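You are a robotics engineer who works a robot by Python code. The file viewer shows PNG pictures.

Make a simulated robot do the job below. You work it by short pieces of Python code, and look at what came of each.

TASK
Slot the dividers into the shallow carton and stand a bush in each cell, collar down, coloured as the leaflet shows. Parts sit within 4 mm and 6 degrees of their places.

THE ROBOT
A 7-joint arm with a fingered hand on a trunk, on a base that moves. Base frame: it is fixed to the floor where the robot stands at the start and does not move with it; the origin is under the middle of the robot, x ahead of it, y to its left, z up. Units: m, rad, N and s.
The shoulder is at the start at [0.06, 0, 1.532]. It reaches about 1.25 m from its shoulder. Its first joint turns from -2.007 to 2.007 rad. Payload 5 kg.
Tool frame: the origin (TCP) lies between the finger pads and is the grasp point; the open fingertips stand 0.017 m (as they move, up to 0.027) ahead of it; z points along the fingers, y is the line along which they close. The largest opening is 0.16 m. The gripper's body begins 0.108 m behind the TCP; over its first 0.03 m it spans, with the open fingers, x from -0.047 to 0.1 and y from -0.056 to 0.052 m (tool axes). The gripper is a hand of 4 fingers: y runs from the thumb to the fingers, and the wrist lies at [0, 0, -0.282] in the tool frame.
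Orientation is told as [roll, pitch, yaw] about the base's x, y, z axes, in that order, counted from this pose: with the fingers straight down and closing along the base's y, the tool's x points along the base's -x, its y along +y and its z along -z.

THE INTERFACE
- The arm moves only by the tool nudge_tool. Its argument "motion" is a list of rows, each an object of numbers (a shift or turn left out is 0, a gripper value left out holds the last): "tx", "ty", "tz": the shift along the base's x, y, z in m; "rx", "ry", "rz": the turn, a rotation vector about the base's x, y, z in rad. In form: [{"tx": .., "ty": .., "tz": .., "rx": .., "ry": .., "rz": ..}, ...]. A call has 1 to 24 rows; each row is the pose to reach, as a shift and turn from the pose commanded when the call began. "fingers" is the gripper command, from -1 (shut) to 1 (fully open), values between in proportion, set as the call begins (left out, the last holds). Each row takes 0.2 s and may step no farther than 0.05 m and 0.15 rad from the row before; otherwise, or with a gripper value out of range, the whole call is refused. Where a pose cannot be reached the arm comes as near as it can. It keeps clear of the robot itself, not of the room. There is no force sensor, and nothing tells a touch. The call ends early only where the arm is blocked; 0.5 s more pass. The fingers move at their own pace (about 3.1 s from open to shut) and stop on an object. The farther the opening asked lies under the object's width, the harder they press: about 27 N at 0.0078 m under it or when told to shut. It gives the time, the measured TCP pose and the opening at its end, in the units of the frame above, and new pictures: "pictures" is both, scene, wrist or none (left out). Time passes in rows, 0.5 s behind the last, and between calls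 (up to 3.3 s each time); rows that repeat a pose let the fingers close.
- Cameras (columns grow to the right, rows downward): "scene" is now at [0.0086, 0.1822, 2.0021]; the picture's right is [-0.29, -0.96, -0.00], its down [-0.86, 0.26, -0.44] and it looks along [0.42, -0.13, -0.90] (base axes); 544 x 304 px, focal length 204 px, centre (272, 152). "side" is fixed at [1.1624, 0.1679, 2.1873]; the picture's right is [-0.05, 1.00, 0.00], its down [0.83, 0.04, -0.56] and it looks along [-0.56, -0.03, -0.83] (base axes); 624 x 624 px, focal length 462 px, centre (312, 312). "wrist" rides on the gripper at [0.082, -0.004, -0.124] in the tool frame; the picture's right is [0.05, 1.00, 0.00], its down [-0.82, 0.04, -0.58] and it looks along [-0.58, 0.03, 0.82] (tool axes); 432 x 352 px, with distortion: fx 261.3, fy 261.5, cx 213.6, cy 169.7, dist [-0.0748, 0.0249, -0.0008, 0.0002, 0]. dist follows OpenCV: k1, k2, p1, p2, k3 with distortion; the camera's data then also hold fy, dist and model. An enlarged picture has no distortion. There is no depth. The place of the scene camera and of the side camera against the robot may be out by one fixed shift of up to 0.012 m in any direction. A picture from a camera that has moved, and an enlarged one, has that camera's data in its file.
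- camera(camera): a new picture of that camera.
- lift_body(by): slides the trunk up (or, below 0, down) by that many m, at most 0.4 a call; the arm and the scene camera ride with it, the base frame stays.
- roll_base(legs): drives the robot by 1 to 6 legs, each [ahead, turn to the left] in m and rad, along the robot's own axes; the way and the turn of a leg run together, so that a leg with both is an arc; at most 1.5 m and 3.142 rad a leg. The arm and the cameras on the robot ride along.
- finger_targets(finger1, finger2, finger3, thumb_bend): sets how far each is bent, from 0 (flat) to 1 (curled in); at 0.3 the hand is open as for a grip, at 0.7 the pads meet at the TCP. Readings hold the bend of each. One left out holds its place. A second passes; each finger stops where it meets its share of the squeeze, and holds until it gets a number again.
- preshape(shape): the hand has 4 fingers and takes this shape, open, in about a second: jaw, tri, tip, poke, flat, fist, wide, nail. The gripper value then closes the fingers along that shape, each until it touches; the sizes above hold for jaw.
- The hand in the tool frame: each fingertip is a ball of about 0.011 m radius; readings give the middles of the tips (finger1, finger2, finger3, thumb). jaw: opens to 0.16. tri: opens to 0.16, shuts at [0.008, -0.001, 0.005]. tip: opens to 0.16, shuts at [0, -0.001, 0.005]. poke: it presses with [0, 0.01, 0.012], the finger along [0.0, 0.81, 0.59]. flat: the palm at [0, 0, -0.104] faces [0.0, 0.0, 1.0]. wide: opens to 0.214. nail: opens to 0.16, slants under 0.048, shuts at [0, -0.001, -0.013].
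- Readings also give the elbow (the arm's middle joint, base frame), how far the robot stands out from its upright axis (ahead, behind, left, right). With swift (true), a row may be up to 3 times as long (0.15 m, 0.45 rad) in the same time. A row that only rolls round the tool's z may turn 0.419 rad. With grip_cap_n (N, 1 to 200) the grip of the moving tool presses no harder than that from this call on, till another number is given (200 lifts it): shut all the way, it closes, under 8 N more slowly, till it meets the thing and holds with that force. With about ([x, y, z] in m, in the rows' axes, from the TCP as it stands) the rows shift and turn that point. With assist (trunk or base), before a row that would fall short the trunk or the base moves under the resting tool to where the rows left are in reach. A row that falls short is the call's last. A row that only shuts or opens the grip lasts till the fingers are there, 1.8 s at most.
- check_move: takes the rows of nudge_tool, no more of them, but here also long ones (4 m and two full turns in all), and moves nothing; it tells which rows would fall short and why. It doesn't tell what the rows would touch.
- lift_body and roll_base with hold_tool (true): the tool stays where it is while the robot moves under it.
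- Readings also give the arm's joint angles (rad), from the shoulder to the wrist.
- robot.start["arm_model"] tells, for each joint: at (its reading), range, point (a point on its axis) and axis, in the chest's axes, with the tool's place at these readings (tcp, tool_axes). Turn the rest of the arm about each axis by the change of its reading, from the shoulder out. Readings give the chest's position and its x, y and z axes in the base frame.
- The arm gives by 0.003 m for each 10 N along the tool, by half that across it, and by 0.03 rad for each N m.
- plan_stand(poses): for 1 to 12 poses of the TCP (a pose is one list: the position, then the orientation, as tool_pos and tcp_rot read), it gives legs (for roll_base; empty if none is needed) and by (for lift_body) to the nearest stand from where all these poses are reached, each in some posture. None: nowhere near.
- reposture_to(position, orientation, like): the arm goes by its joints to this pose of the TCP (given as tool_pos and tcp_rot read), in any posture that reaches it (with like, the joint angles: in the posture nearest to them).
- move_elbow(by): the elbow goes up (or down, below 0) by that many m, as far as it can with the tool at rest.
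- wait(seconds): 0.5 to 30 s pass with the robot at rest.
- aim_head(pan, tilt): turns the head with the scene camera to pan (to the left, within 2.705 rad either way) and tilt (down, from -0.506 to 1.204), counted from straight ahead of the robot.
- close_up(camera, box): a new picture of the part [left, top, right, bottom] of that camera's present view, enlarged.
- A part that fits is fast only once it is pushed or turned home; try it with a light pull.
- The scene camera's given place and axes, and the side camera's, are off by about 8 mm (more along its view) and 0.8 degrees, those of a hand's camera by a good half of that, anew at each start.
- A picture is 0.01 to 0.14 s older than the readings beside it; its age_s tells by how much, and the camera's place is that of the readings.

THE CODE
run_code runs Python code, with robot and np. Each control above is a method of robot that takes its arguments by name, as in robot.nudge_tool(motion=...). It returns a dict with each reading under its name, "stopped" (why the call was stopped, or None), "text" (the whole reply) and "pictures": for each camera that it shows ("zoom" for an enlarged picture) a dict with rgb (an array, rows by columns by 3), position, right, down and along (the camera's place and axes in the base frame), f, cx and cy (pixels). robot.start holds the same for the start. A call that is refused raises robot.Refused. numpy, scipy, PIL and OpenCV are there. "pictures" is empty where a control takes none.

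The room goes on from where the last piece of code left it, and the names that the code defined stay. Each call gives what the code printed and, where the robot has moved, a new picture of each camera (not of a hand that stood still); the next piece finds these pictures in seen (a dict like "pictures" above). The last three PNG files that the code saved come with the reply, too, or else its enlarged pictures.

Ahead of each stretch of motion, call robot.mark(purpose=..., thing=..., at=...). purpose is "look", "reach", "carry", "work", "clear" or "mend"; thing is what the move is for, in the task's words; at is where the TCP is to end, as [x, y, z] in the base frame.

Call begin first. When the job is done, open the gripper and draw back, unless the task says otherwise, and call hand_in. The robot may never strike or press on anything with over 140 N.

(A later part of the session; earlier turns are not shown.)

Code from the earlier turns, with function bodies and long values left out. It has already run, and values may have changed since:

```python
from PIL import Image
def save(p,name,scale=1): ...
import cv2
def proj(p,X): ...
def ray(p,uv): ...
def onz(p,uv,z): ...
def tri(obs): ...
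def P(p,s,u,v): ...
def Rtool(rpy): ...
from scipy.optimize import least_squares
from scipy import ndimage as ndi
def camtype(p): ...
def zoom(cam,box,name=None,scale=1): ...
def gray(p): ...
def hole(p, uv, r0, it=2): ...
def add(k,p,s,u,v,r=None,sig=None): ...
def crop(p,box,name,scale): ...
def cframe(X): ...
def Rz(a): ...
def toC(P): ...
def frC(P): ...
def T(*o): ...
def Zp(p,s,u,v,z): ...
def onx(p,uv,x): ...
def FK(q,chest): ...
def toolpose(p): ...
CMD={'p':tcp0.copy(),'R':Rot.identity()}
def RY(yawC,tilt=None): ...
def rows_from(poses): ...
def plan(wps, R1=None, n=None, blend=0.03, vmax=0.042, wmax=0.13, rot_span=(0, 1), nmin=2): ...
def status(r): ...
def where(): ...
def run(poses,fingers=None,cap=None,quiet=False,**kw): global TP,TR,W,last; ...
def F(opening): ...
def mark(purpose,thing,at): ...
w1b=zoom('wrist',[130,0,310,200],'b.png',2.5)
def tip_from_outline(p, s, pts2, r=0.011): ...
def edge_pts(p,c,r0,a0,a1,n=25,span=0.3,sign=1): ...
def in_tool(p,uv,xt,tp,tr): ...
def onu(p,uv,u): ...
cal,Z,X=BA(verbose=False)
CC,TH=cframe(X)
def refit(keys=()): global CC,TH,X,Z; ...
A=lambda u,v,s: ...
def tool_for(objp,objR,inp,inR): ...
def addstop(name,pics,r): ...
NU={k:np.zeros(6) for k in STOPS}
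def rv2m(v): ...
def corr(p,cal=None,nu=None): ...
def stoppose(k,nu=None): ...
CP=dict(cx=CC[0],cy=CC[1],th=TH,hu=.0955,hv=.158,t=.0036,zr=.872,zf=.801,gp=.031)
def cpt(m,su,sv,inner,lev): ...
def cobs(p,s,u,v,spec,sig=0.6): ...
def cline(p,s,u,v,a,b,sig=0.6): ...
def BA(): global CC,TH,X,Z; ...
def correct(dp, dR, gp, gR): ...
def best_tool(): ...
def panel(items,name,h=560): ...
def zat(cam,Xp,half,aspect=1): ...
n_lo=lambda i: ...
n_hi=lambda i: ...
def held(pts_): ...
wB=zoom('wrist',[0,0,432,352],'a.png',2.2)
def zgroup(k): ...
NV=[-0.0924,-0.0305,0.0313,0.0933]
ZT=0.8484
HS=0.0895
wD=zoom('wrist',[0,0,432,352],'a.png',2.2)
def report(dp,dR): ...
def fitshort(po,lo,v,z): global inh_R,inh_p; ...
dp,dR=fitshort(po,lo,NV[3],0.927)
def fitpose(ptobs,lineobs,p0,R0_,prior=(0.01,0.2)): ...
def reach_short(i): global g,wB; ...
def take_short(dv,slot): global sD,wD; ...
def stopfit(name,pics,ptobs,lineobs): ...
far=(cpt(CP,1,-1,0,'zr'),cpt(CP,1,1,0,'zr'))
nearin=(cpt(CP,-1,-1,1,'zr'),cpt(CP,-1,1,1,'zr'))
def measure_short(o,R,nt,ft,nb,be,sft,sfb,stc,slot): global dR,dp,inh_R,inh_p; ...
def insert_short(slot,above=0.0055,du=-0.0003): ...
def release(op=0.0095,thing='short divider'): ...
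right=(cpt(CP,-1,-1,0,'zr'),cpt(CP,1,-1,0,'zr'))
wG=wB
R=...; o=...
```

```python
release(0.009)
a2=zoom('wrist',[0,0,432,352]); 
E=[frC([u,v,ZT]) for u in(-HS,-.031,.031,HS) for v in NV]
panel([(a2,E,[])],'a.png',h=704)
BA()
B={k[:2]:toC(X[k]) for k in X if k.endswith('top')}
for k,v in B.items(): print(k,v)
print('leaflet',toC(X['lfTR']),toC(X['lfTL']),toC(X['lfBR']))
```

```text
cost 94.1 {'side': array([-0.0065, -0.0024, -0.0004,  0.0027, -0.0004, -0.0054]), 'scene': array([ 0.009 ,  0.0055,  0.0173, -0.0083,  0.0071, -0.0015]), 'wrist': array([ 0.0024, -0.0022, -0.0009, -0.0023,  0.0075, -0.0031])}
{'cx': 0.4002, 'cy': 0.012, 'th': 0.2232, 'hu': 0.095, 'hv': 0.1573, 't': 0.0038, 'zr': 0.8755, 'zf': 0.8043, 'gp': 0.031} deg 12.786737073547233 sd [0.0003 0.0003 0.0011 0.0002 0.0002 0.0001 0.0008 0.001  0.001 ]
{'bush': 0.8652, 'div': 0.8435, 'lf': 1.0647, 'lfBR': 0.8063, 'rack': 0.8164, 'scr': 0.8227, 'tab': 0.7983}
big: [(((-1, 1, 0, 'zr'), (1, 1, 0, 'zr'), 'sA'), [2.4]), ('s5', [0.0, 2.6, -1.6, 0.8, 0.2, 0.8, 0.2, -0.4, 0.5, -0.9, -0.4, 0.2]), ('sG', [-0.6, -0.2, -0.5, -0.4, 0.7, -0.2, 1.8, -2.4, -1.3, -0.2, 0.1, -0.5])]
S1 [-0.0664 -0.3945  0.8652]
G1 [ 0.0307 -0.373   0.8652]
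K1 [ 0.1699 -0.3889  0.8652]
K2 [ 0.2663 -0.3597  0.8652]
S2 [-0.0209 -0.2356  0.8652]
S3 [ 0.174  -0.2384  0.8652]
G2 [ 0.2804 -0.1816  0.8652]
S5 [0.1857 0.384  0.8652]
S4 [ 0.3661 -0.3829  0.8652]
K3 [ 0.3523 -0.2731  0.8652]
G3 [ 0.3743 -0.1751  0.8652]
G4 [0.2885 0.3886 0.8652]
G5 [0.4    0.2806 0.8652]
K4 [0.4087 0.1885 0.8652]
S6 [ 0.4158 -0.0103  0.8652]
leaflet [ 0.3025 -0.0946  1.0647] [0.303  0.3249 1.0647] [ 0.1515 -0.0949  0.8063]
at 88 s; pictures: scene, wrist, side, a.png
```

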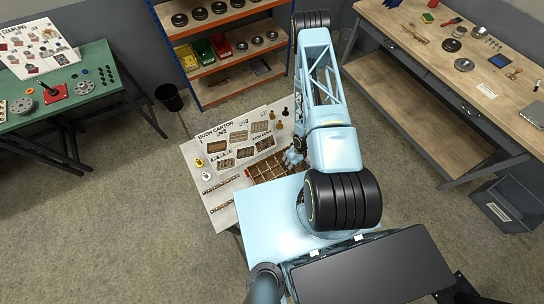

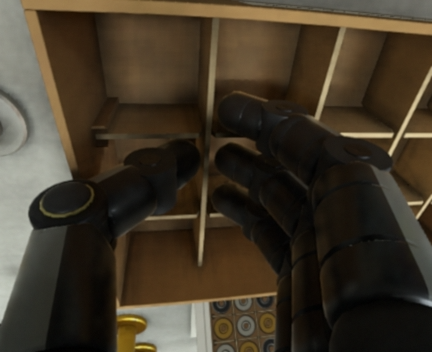

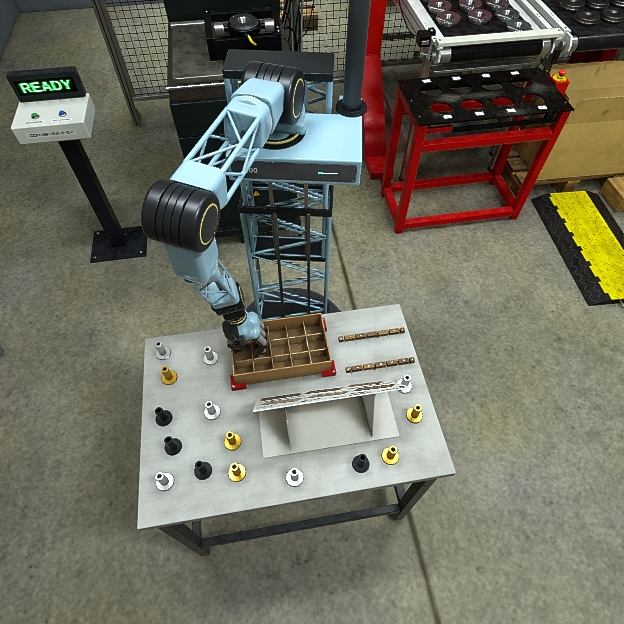

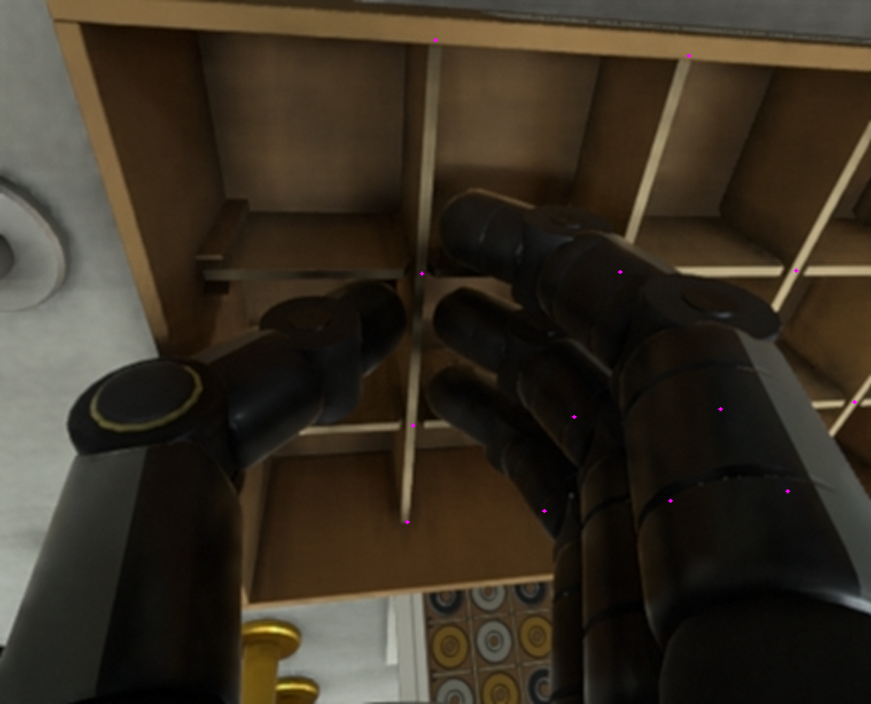

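```python
ps=plan([CMD['p']+[0,0,0.05],frC([-0.015,-0.13,0.935])],RY(0),blend=0.02,rot_span=(0.3,1),vmax=0.03); print(len(ps))
r=run(ps,quiet=True)
mark('reach','silver bush',frC([B['S2'][0],B['S2'][1],0.862]))
r=robot.preshape(shape='tip'); last=r; print(status(r))
sT=zoom('side',[190,270,300,380],'a.png',1.5)
wT=zoom('wrist',[0,0,432,352],'b.png',2)
```

```text
6
t 90.8 read [-0.0152 -0.1282  0.9353] rot [0.0, 0.004, 0.224] open 0.1593 q [0.108, 1.236, -0.183, 2.258, -0.473, -0.382, -1.522] chest [0.0005, 0.0007, 1.5343]
 tips [[0.03, 0.1155, -0.007], [-0.0005, 0.0891, 0.0067], [-0.03, 0.1156, -0.007], [0.0001, -0.0879, 0.006]] bend [0.1, 0.31, 0.11, 0.32]
at 91 s; pictures: scene, wrist, side, a.png, b.png
```

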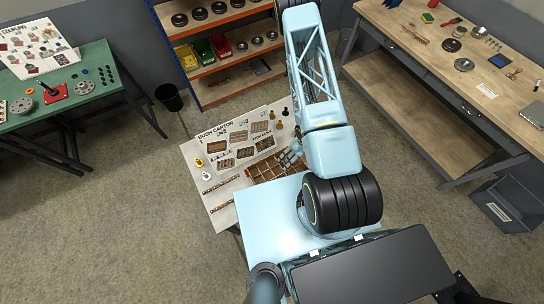

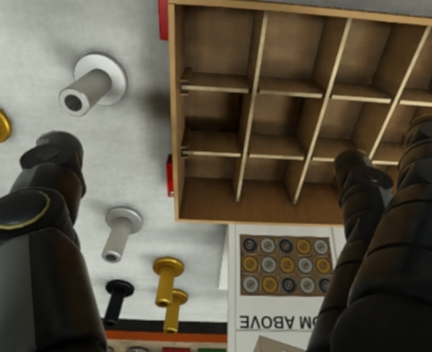

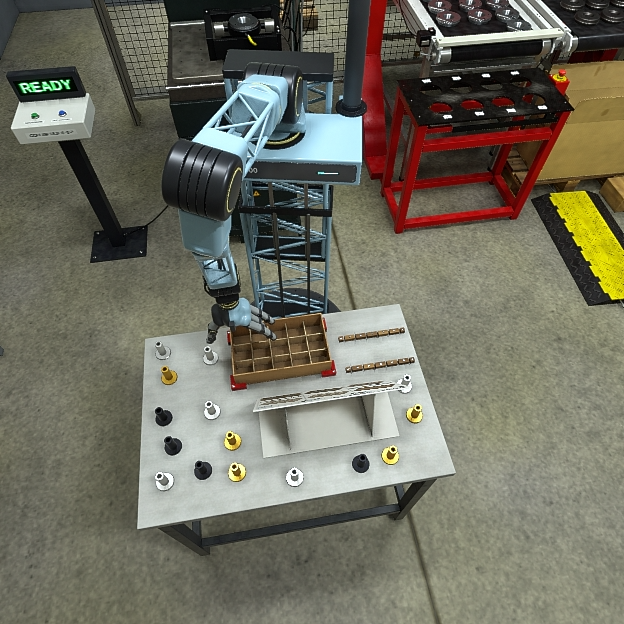

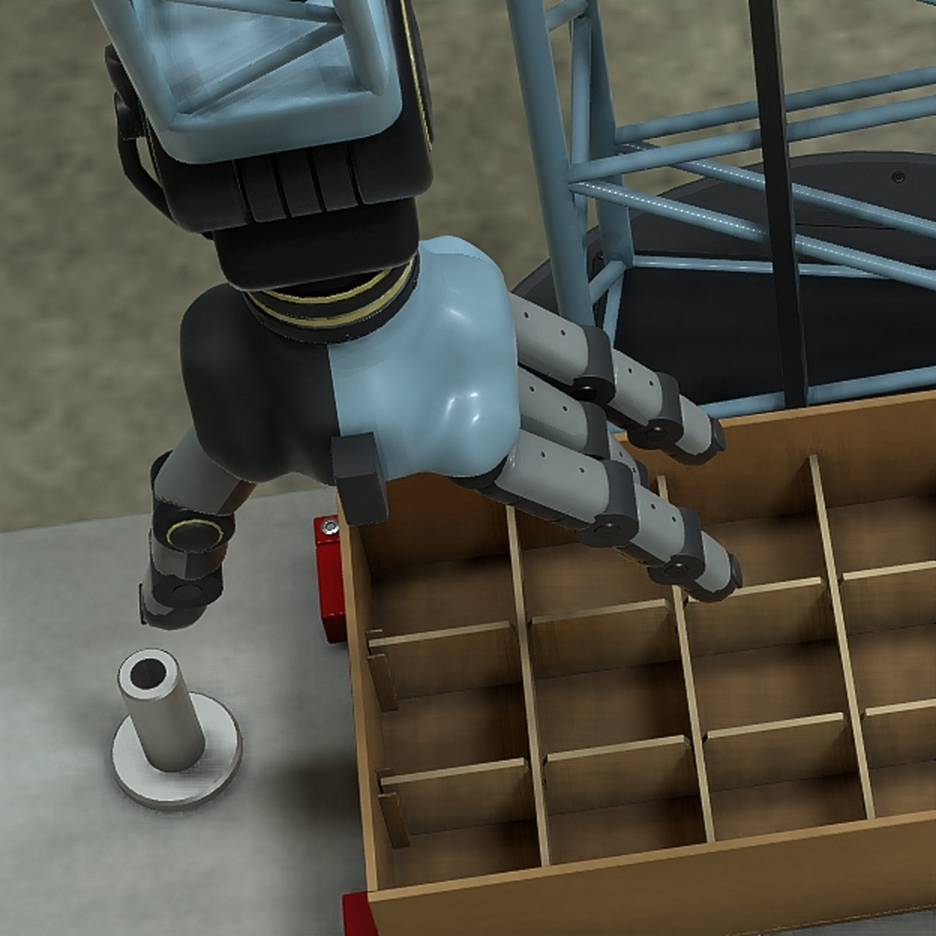

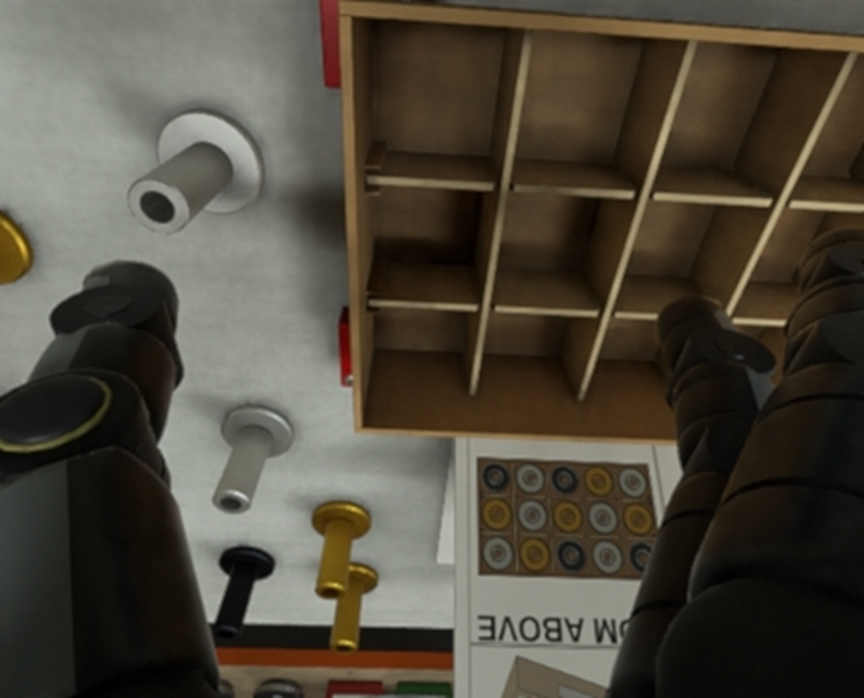

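```python
addstop('sT',[wT],last); NU['sT']=np.zeros(6)
add('S2top',wT,2,157,207,14,sig=.7); add('S3top',wT,2,232,502,sig=.7); add('G2top',wT,2,330,591,sig=.7); add('G3top',wT,2,344,646,sig=.7)
cobs(wT,2,355,432,(1,-1,0,'zr')); cobs(wT,2,352,14,(-1,-1,1,'zr'))
b=B['S2']
ps=plan([frC([b[0],b[1],0.93]),frC([b[0],b[1],0.892])],RY(0),n=11,blend=0.03)
r=run(ps,fingers=F(0.033))
wU=zoom('wrist',[0,0,432,352],'a.png',2)
sU=zoom('side',[165,285,275,395],'b.png',1.5)
print(proj(corr(wU),X['S2top'])*2)
```

```text
t 93.5 read [-0.0212 -0.2342  0.8925] rot [-0.001, 0.003, 0.222] open 0.0342 q [0.342, 1.299, -0.18, 2.08, -0.644, -0.286, -1.562] chest [0.0003, 0.0004, 1.5314]
 tips [[0.0297, 0.1221, -0.0135], [0.0, 0.0183, 0.0043], [-0.03, 0.1223, -0.0117], [-0.0001, -0.0315, 0.0031]] bend [0.04, 0.67, 0.04, 0.6]
 cmd [-0.0209 -0.2356  0.892 ] cam-derived [-0.0207 -0.2354  0.893 ] rot err deg (u,v,z) [-0.1043  0.0679 -0.1453]
[[415.6671 282.4275]]
at 93 s; pictures: scene, wrist, side, a.png, b.png
```

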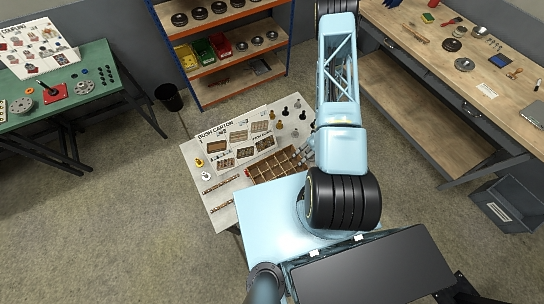

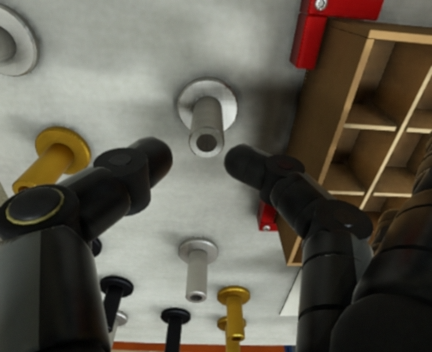

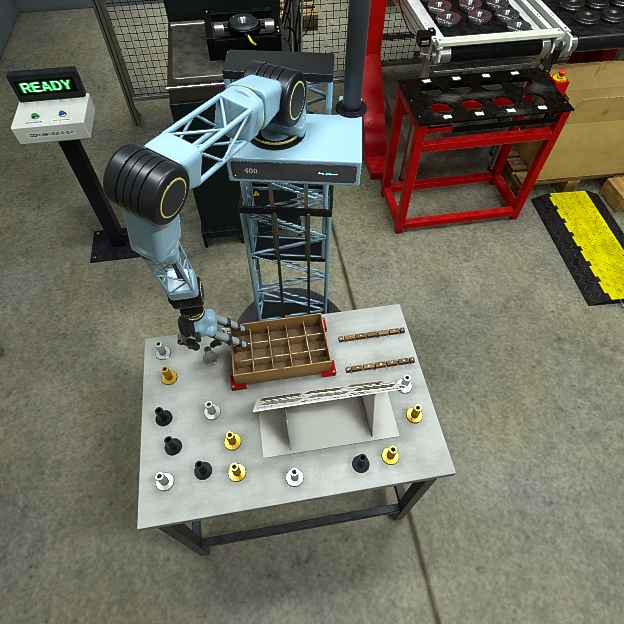

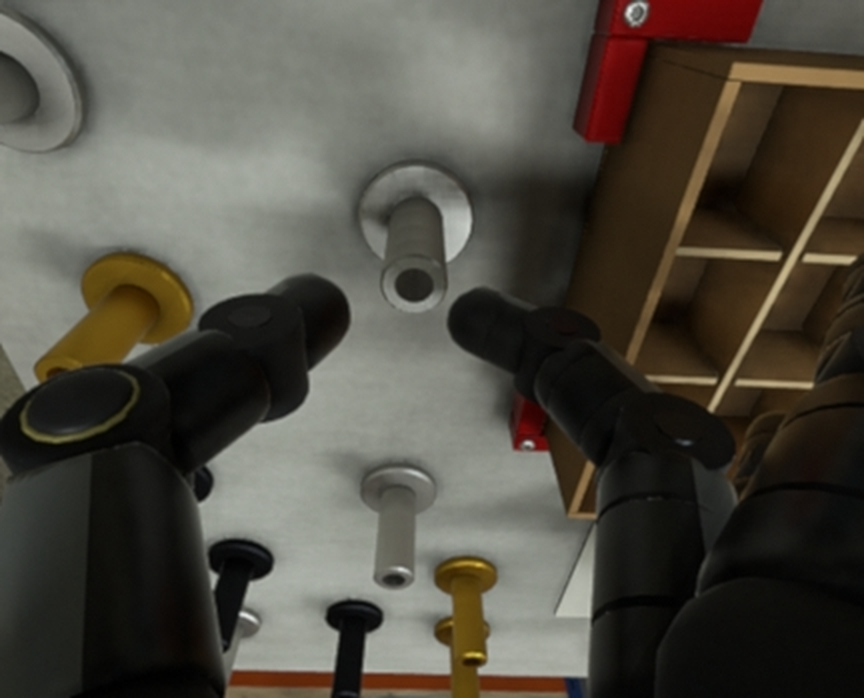

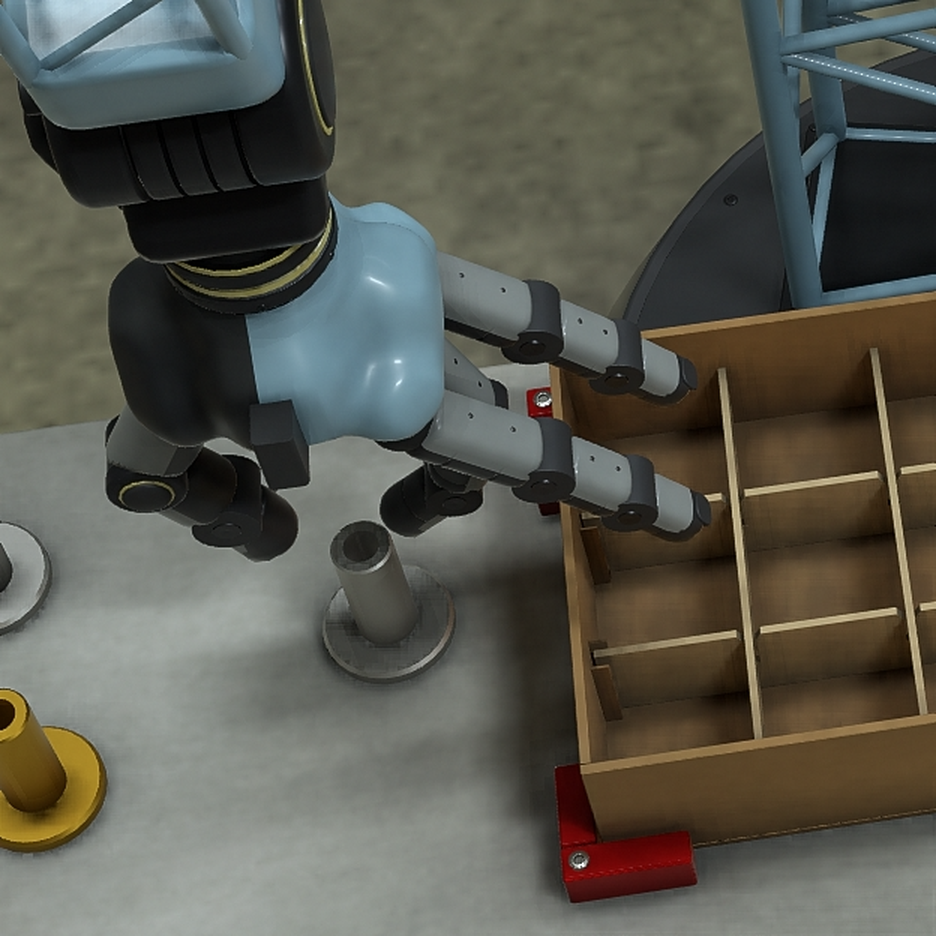

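```python
r=robot.camera(camera='wrist'); print(r['text'])
wU=zoom('wrist',[0,0,432,352],'a.png',2)
```

```text
taken
at 93 s; pictures: a.png
```

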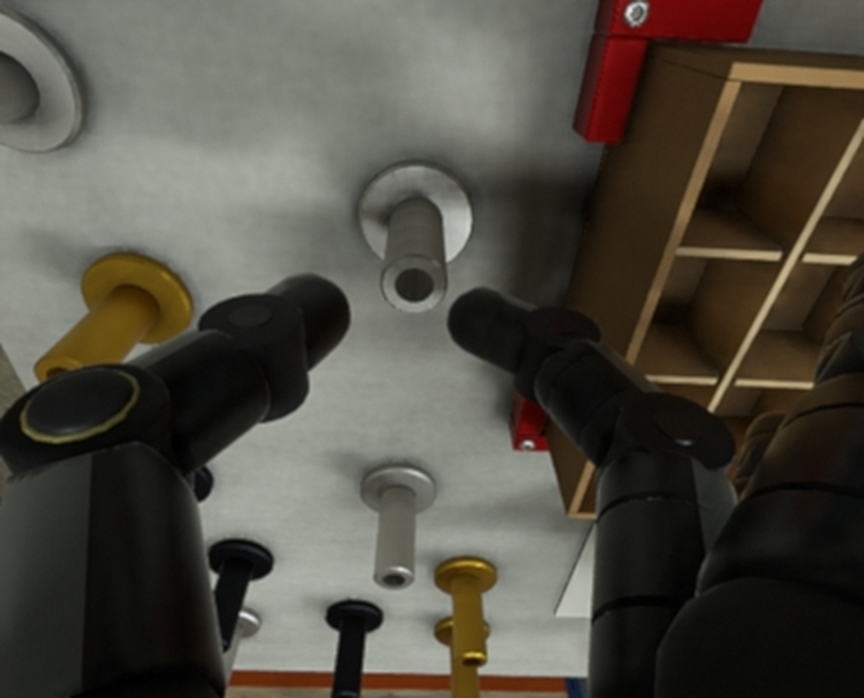

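```python
r=robot.wait(seconds=0.5); last=r; print(status(r))
TP,TR,W=where(); wU=zoom('wrist',[0,0,432,352],'a.png',2)
```

```text
t 94.0 read [-0.0214 -0.2341  0.8925] rot [-0.001, 0.003, 0.222] open 0.0317 q [0.342, 1.299, -0.18, 2.082, -0.642, -0.286, -1.562] chest [0.0002, 0.0003, 1.5314]
 tips [[0.0302, 0.1246, -0.0151], [0.0004, 0.0274, 0.0069], [-0.0305, 0.1248, -0.0147], [0.0, -0.0294, 0.0041]] bend [0.02, 0.62, 0.02, 0.62]
at 94 s; pictures: scene, wrist, side, a.png
```

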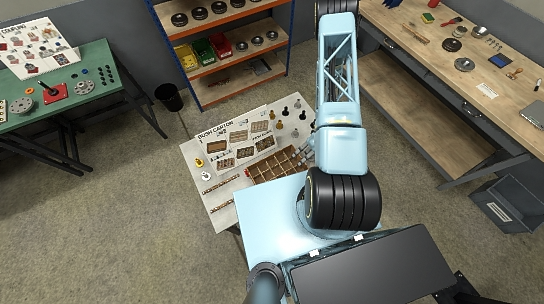

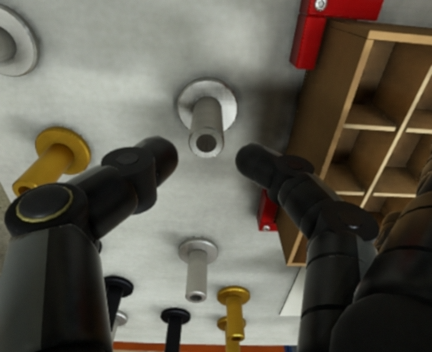

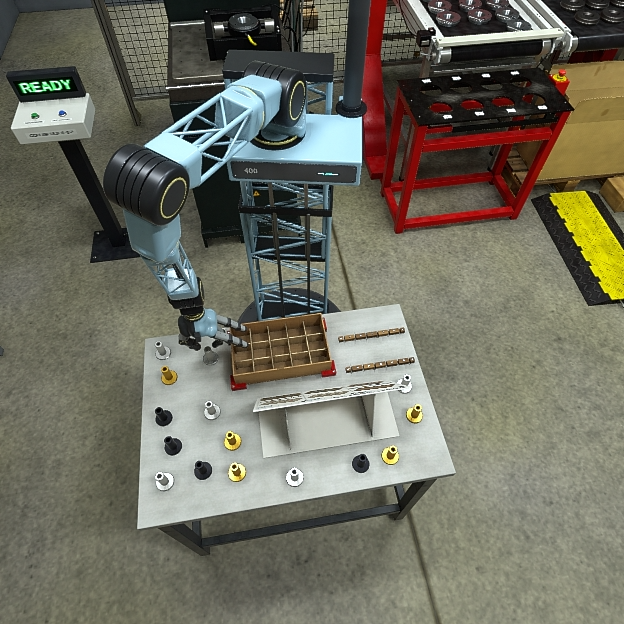

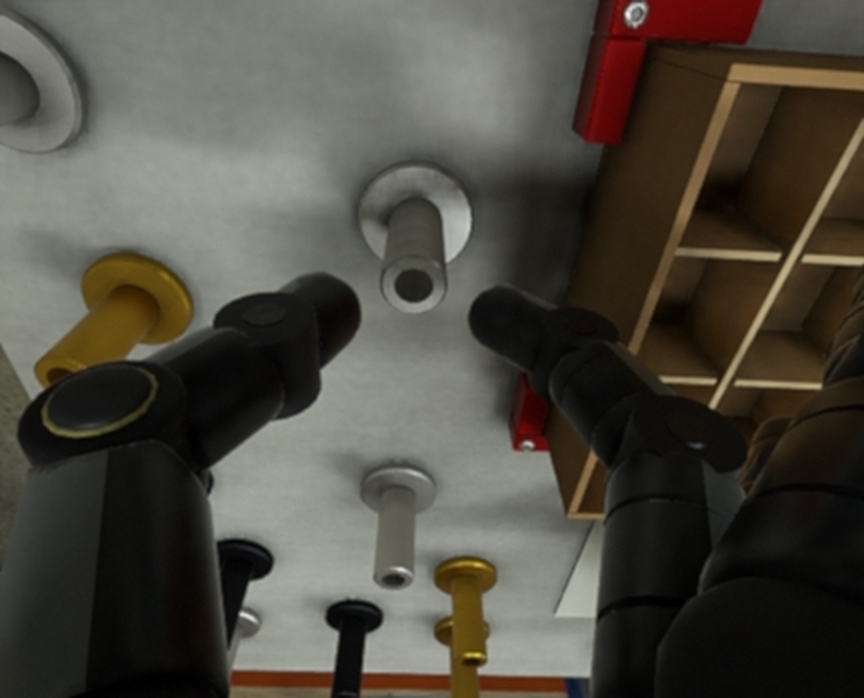

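```python
addstop('sU',[wU],last); NU['sU']=np.zeros(6)
add('S2top',wU,2,413,285,17,sig=.6); add('S3top',wU,2,395,577,sig=.7); add('G2top',wU,2,474,659,sig=.7); add('scrNR',wU,2,636,13); cobs(wU,2,568,518,(1,-1,0,'zr')); cobs(wU,2,731,62,(-1,-1,0,'zr'))
BA(); B={k[:2]:toC(X[k]) for k in X if k.endswith('top')}; o=stoppose('sU')[0]; print(B['S2'],toC(o),toC(CMD['p']))
g=frC([B['S2'][0],B['S2'][1],Z['bush']-0.004])+(CMD['p']-o)*[1,1,0.5]
r=run(plan([g],n=4),quiet=True)
r=run([(CMD['p'].copy(),CMD['R'])],fingers=-1)
wV=zoom('wrist',[110,60,330,260],'a.png',1.6)
```

```text
cost 104.3 {'side': array([-0.0066, -0.0018, -0.0005,  0.003 , -0.0003, -0.0054]), 'scene': array([ 0.009 ,  0.0055,  0.0173, -0.0083,  0.0071, -0.0015]), 'wrist': array([ 0.0025, -0.0022, -0.001 , -0.0027,  0.0071, -0.0029])}
{'cx': 0.4001, 'cy': 0.012, 'th': 0.2234, 'hu': 0.0951, 'hv': 0.1574, 't': 0.0038, 'zr': 0.8754, 'zf': 0.8042, 'gp': 0.031} deg 12.798653308546006 sd [0.0003 0.0003 0.001  0.0002 0.0002 0.0001 0.0008 0.001  0.001 ]
{'bush': 0.8652, 'div': 0.8435, 'lf': 1.0646, 'lfBR': 0.8063, 'rack': 0.8163, 'scr': 0.8227, 'tab': 0.7983}
big: [(((-1, 1, 0, 'zr'), (1, 1, 0, 'zr'), 'sA'), [2.3]), ('s5', [0.1, 2.7, -1.7, 0.9, 0.3, 1.0, 0.2, -0.3, 0.4, -0.8, -0.3, 0.3]), ('sG', [-0.6, -0.1, -0.5, -0.4, 0.7, -0.2, 1.7, -2.4, -1.3, -0.2, 0.1, -0.5])]
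[-0.0207 -0.2355  0.8652] [-0.0215 -0.2347  0.8929] [-0.0209 -0.2356  0.892 ]
t 96.4 read [-0.0206 -0.2345  0.861 ] rot [0.0, 0.003, 0.222] open 0.0183 q [0.337, 1.365, -0.182, 2.025, -0.635, -0.298, -1.555] chest [0.0003, 0.0003, 1.5313]
 tips [[0.03, 0.1135, -0.0059], [-0.0002, 0.0192, 0.006], [-0.0299, 0.113, -0.0054], [-0.0008, -0.0214, 0.0028]] bend [0.12, 0.66, 0.12, 0.65]
 cmd [-0.02   -0.2365  0.8607] cam-derived [-0.0198 -0.2351  0.8608] rot err deg (u,v,z) [-0.0509  0.1189 -0.0839]
at 96 s; pictures: scene, wrist, side, a.png
```

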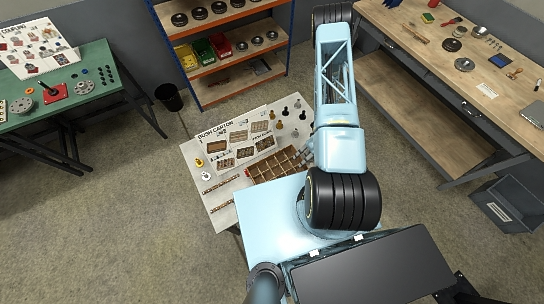

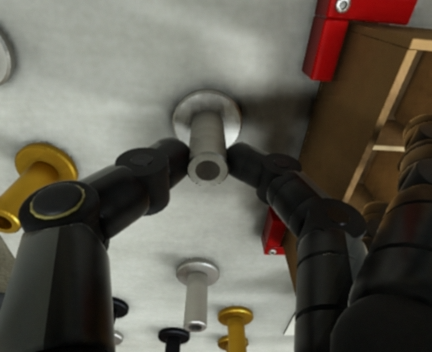

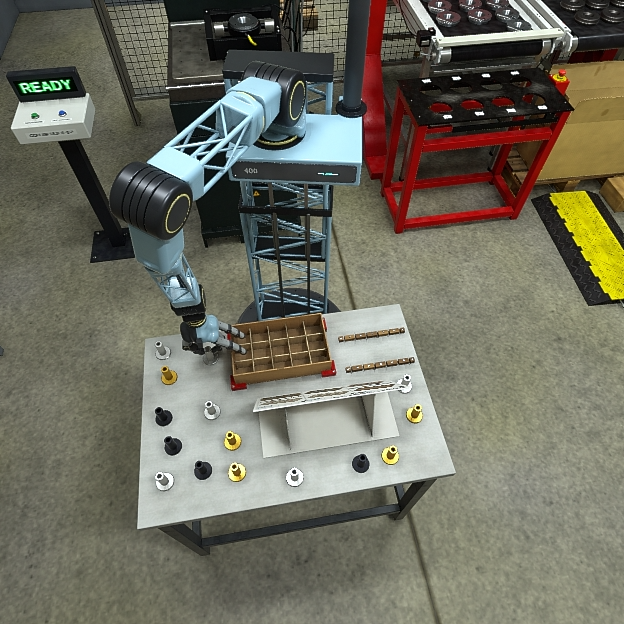

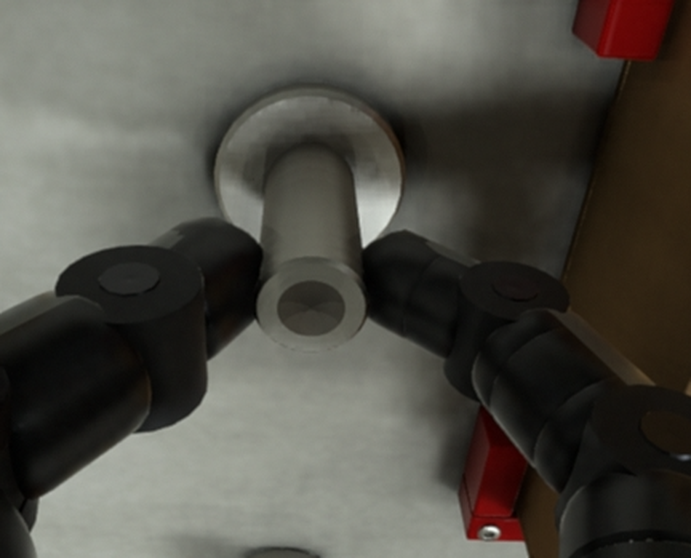

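```python
CU=[-0.0618,0.0,0.0618]; CV=[0.1238,0.0622,0.0004,-0.0614,-0.1233]   # rows near..far, columns left..right
PAT=['SGKSK','GSGSG','KSKGS']
tp=frC([CU[1],CV[3]-0.0005,0.921])
mark('carry','silver bush',tp-[0,0,0.055])
ps=plan([np.r_[CMD['p'][:2],0.958],np.r_[tp[:2],0.958],tp],RY(0),blend=[0.02,0.025],vmax=0.034); print(len(ps))
r=run(ps)
wW=zoom('wrist',[110,40,330,240],'a.png',2)
sW=zoom('side',[232,310,302,380],'b.png',1.3)
```

```text
12
t 99.2 read [ 0.0006 -0.0596  0.9226] rot [-0.001, 0.003, 0.222] open 0.0182 q [-0.038, 1.264, -0.141, 2.269, -0.344, -0.407, -1.482] chest [0.0003, 0.0006, 1.5317]
 tips [[0.0294, 0.0958, 0.0046], [-0.0002, 0.0192, 0.006], [-0.0292, 0.0994, 0.0034], [-0.0008, -0.0214, 0.0028]] bend [0.27, 0.66, 0.23, 0.65]
 cmd [-0.     -0.0619  0.921 ] cam-derived [ 0.0007 -0.0604  0.9231] rot err deg (u,v,z) [-0.0429  0.1334  0.0295]
at 99 s; pictures: scene, wrist, side, a.png, b.png
```

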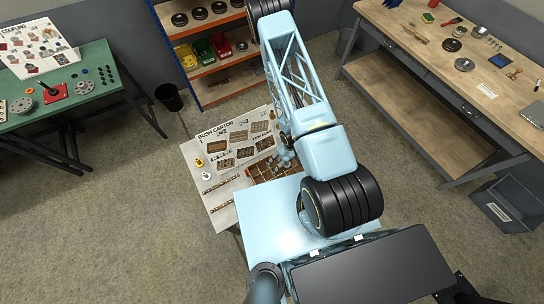

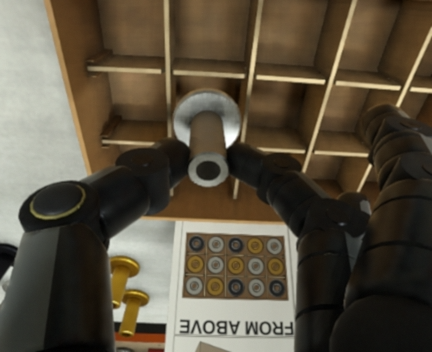

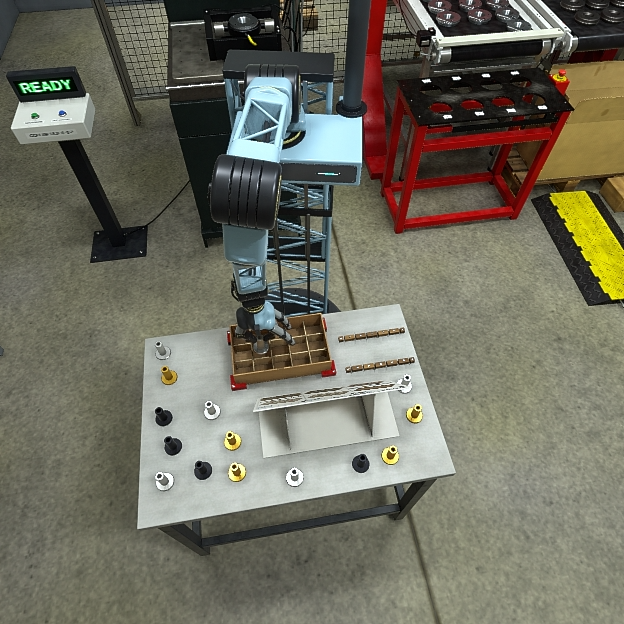

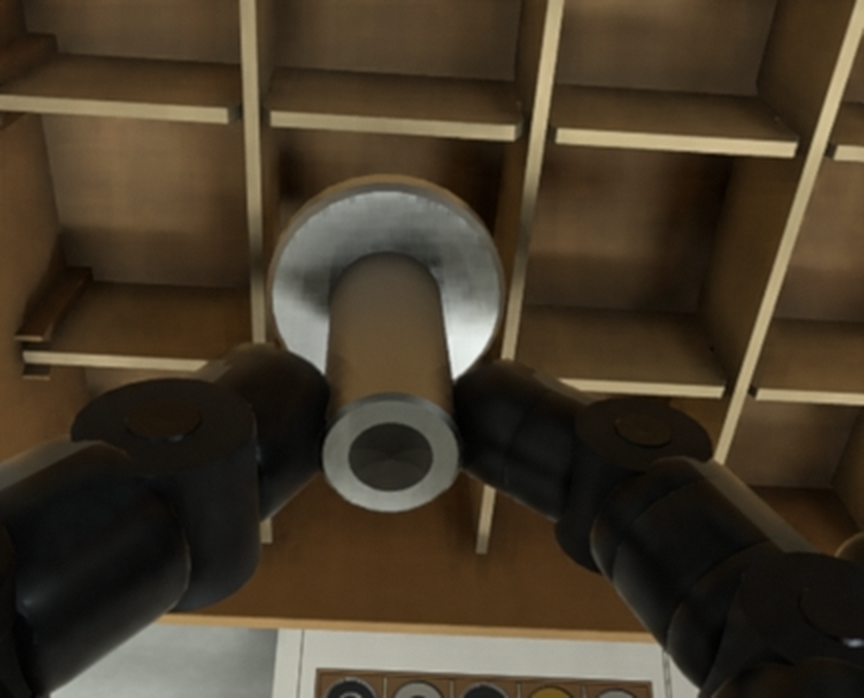

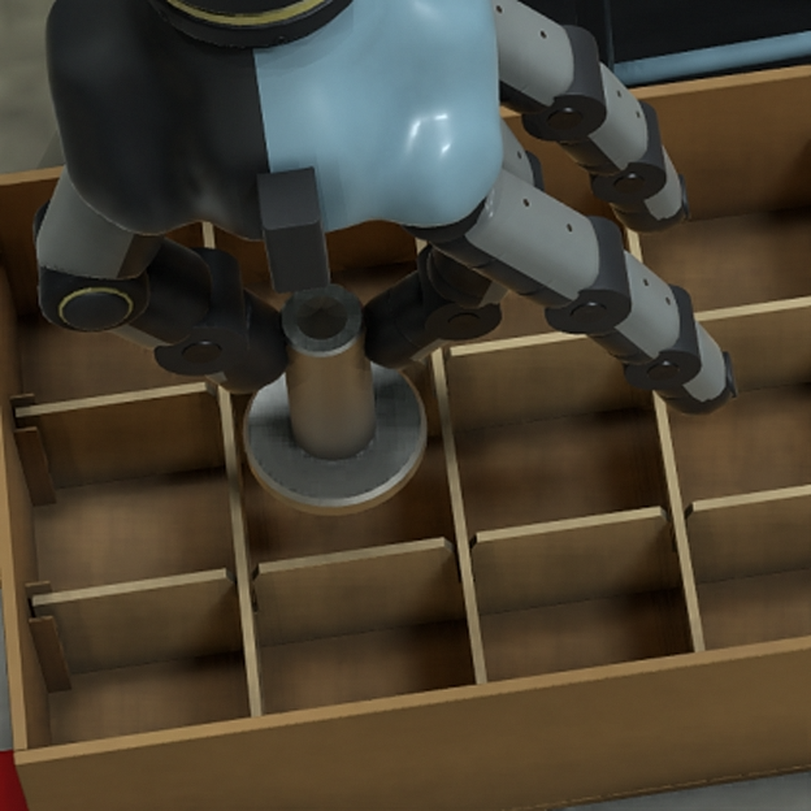

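```python
def edge_search(p,Pts,Nrm,rng,smooth=0.8):
    if '_L' not in p: p['_L']=np.stack([ndi.gaussian_filter(np.log(p['rgb'][...,c].astype(float)+12),smooth) for c in range(3)])
    ts=np.arange(-rng,rng+.01,0.25); xy=Pts[:,None,:]+ts[None,:,None]*Nrm[:,None,:]
    v=np.stack([ndi.map_coordinates(L,[xy[...,1]-.5,xy[...,0]-.5],order=1,mode='nearest') for L in p['_L']])
    gr=np.sqrt((np.gradient(v,axis=2)**2).sum(0))*4; gr=ndi.uniform_filter1d(gr,3,axis=1)
    k=np.argmax(gr*np.exp(-0.5*(ts/(rng*1.0))**2),axis=1); i=np.arange(len(Pts))
    return xy[i,k],gr[i,k]
def circ(c,R,r,h,ang): return c+(np.c_[r*np.cos(ang),r*np.sin(ang),np.full(len(ang),h)])@R.T
def show_circ(p,name,cs,s=2):
    im=cv2.resize(p['rgb'],None,fx=s,fy=s,interpolation=cv2.INTER_CUBIC); q=corr(p); a=np.linspace(0,2*np.pi,36,endpoint=False)
    for c,R,r,h in cs:
        for u,v in proj(q,circ(c,R,r,h,a))*s-.5: cv2.circle(im,(int(u*16),int(v*16)),16,(255,0,255),-1,cv2.LINE_AA,4)
    if name: Image.fromarray(im).save(name)
    return im
# sizes from the bush S3 in an earlier wrist picture
q=corr(w1b); c=X['S3top']
def rad(uv,z): return np.linalg.norm((onz(q,np.array(uv)/2.5,z)-c)[:2])
print('hole',[rad(u,c[2]) for u in[(941,318),(1042,298),(1000,259),(982,360)]],'top',[rad(u,c[2]) for u in[(908,325),(1075,290),(1003,223),(972,392)]])
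for zz in(0.004,0.006): print('collar top',zz,[round(rad(u,Z['tab']+zz),4) for u in[(738,240),(1016,190),(905,68),(850,368)]])
print('collar bottom',[rad(u,Z['tab']) for u in[(730,235),(895,61)]])
o,R=best_tool(); print(toC(o))
print(T((wW,2,391,457),(sW,1.3,322,319)))
```

```text
hole [np.float64(0.00673688642607757), np.float64(0.006812625206401412), np.float64(0.006507189444753675), np.float64(0.006909882433865786)] top [np.float64(0.011218517478437776), np.float64(0.011167334135524466), np.float64(0.011012389756697289), np.float64(0.011431827439286984)]
collar top 0.004 [np.float64(0.0241), np.float64(0.0262), np.float64(0.0241), np.float64(0.0269)]
collar top 0.006 [np.float64(0.0244), np.float64(0.0254), np.float64(0.0242), np.float64(0.0262)]
collar bottom [np.float64(0.024903863199394093), np.float64(0.024854498157788504)]
[ 0.0007 -0.06    0.9229]
(array([ 0.001 , -0.0594,  0.9277]), array([0., 0.]))
at 99 s; pictures: none, as the robot has not moved
```

```python
BH=0.0669; RH=0.0067; RC=0.0255
def fit_bush(pics,top0,R0b=np.eye(3),zsig=0.0007,tsig=0.03,collar=True,arc=100,rngs=(6,3,2)):
    x=np.zeros(5); st_=lambda x:(top0+x[:3],rv2m(np.array([x[3],x[4],0]))@R0b)
    Q=[corr(p) for p in pics]
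    for rng in rngs:
        obs=[]; c,R=st_(x)
        for p,q in zip(pics,Q):
            d=R.T@(q['position']-c); a0=np.arctan2(d[1],d[0]); pxmm=q['f']/np.linalg.norm(d)/1000
            cs=[(RH,0,np.linspace(0,2*np.pi,40,endpoint=False))]
            if collar: cs.append((RC,-BH+0.003,a0+np.radians(np.linspace(-arc,arc,40))))
            for r,h,ang in cs:
                P0=proj(q,circ(c,R,r,h,ang)); P1=proj(q,circ(c,R,r,h,ang+0.01)); t=P1-P0; t/=np.linalg.norm(t,axis=1)[:,None]; N=np.c_[t[:,1],-t[:,0]]
                E,gm=edge_search(p,P0,N,max(2,rng*0.4*pxmm)); w=np.clip(gm/0.08,0.1,1)
                obs.append((q,r,h,ang,E,N,w/(pxmm*(0.2 if r==RH else 0.6))))
        def res(x):
            c,R=st_(x); out=[((proj(q,circ(c,R,r,h,ang))-E)*N).sum(1)*w for q,r,h,ang,E,N,w in obs]
            return np.concatenate(out+[x[:2]/0.005,[3*x[2]/zsig],3*x[3:]/tsig])
        s=least_squares(res,x,loss='cauchy',f_scale=1.5,x_scale=.002); x=s.x
    c,R=st_(x); q_=np.median(np.abs(s.fun[:-5])); return c,R,q_
def bcs(c,R): return [(c,R,RH,0),(c,R,RC,-BH+.003)]
top0=o+R@[0,0,-0.0045]
c,Rb,ql=fit_bush([wW,sW],top0,zsig=0.002); print(toC(c),toC(c+Rb@[0,0,-BH]),ql,R.T@(c-o))
c1,Rb1,ql=fit_bush([wW],top0); print(toC(c1),toC(c1+Rb1@[0,0,-BH]),ql,R.T@(c1-o))
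a=show_circ(wW,None,bcs(c,Rb),1.5); b=show_circ(sW,None,bcs(c,Rb),a.shape[0]/624); Image.fromarray(np.hstack([a,b[:a.shape[0]]])).save('a.png')
```

```text
[ 0.001  -0.0594  0.928 ] [ 0.0008 -0.0611  0.8611] 0.4884853998267267 [-0.0003  0.0006 -0.0052]
[-0.0002 -0.0595  0.9297] [-0.0002 -0.0611  0.8628] 0.1515752788120852 [ 0.0009  0.0005 -0.0068]
at 99 s; pictures: a.png
```

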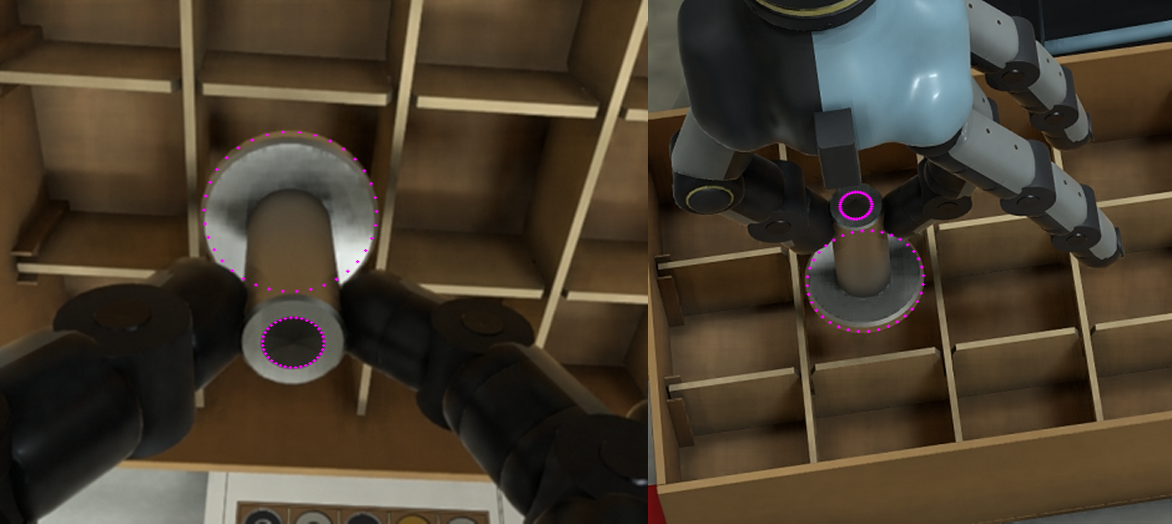

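```python
r=run(plan([CMD['p']+Rz(TH)@[-0.0004,-0.0003,-0.036]],n=5))
r=robot.finger_targets(finger1=0.0,finger3=0.0); last=r; print(status(r))
```

```text
t 100.7 read [-0.0003 -0.061   0.8856] rot [-0.001, 0.003, 0.222] open 0.0182 q [-0.044, 1.344, -0.141, 2.206, -0.337, -0.426, -1.473] chest [0.0002, 0.0006, 1.5317]
 tips [[0.0294, 0.0958, 0.0046], [-0.0002, 0.0192, 0.006], [-0.0292, 0.0994, 0.0034], [-0.0008, -0.0214, 0.0028]] bend [0.27, 0.66, 0.23, 0.65]
 cmd [-0.0004 -0.0622  0.885 ] cam-derived [ 0.0001 -0.0616  0.8859] rot err deg (u,v,z) [-0.0385  0.2401 -0.1258]
t 101.6 read [-0.0002 -0.0609  0.8857] rot [-0.001, 0.003, 0.222] open 0.1349 q [-0.044, 1.344, -0.141, 2.206, -0.337, -0.426, -1.473] chest [0.0004, 0.0005, 1.5317]
 tips [[0.0298, 0.1253, -0.0164], [-0.0002, 0.0192, 0.006], [-0.0299, 0.1265, -0.0162], [-0.0008, -0.0214, 0.0028]] bend [0.01, 0.66, 0.01, 0.65]
at 102 s; pictures: scene, wrist, side
```

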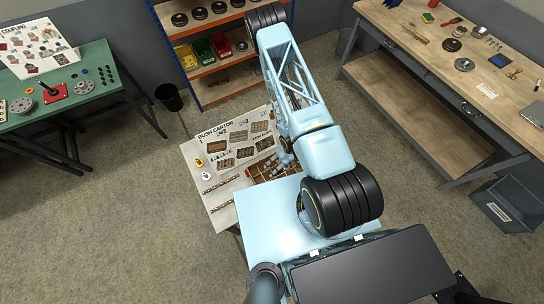

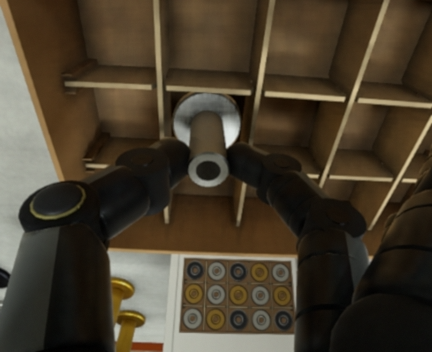

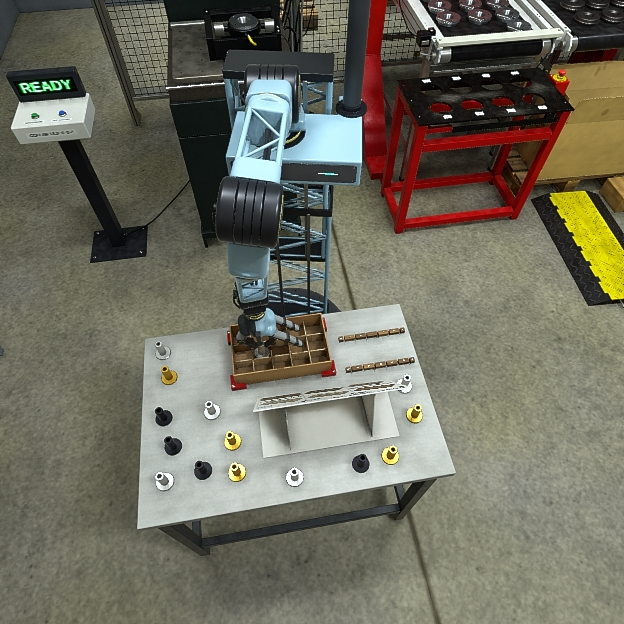

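```python
r=run(plan([CMD['p']+[0,0,-0.0203]],n=4))
mark('clear','silver bush',CMD['p']+[0,0,0.04])
r=robot.finger_targets(finger2=0.62,thumb_bend=0.62); last=r; print(status(r))
TP,TR,W=where()
wX=zoom('wrist',[110,40,330,240]); 
o,R=best_tool(); c,Rb,ql=fit_bush([wX],frC([0,CV[3],0.8705]),zsig=0.0005,collar=False); print(toC(c),ql)
show_circ(wX,'a.png',bcs(c,Rb),1.5);
```

```text
t 102.8 read [-0.001  -0.06    0.8654] rot [-0.001, 0.003, 0.222] open 0.1363 q [-0.047, 1.388, -0.141, 2.171, -0.332, -0.435, -1.47] chest [0.0003, 0.0005, 1.5318]
 tips [[0.0301, 0.1255, -0.0164], [-0.0002, 0.0192, 0.006], [-0.0298, 0.1239, -0.0153], [-0.0008, -0.0214, 0.0028]] bend [0.0, 0.66, 0.01, 0.65]
 cmd [-0.0004 -0.0622  0.8647] cam-derived [-0.0001 -0.0616  0.8659] rot err deg (u,v,z) [-0.017   0.1231 -0.0512]
t 103.9 read [-0.0011 -0.0599  0.8656] rot [-0.001, 0.003, 0.222] open 0.1451 q [-0.047, 1.388, -0.141, 2.173, -0.332, -0.436, -1.47] chest [0.0003, 0.0005, 1.5317]
 tips [[0.0301, 0.1255, -0.0164], [0.0002, 0.0264, 0.0062], [-0.0299, 0.1267, -0.0165], [-0.0002, -0.0286, 0.0036]] bend [0.0, 0.62, 0.0, 0.62]
[-0.0003 -0.0631  0.8706] 0.34007557047301046
at 104 s; pictures: scene, wrist, side, a.png
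```

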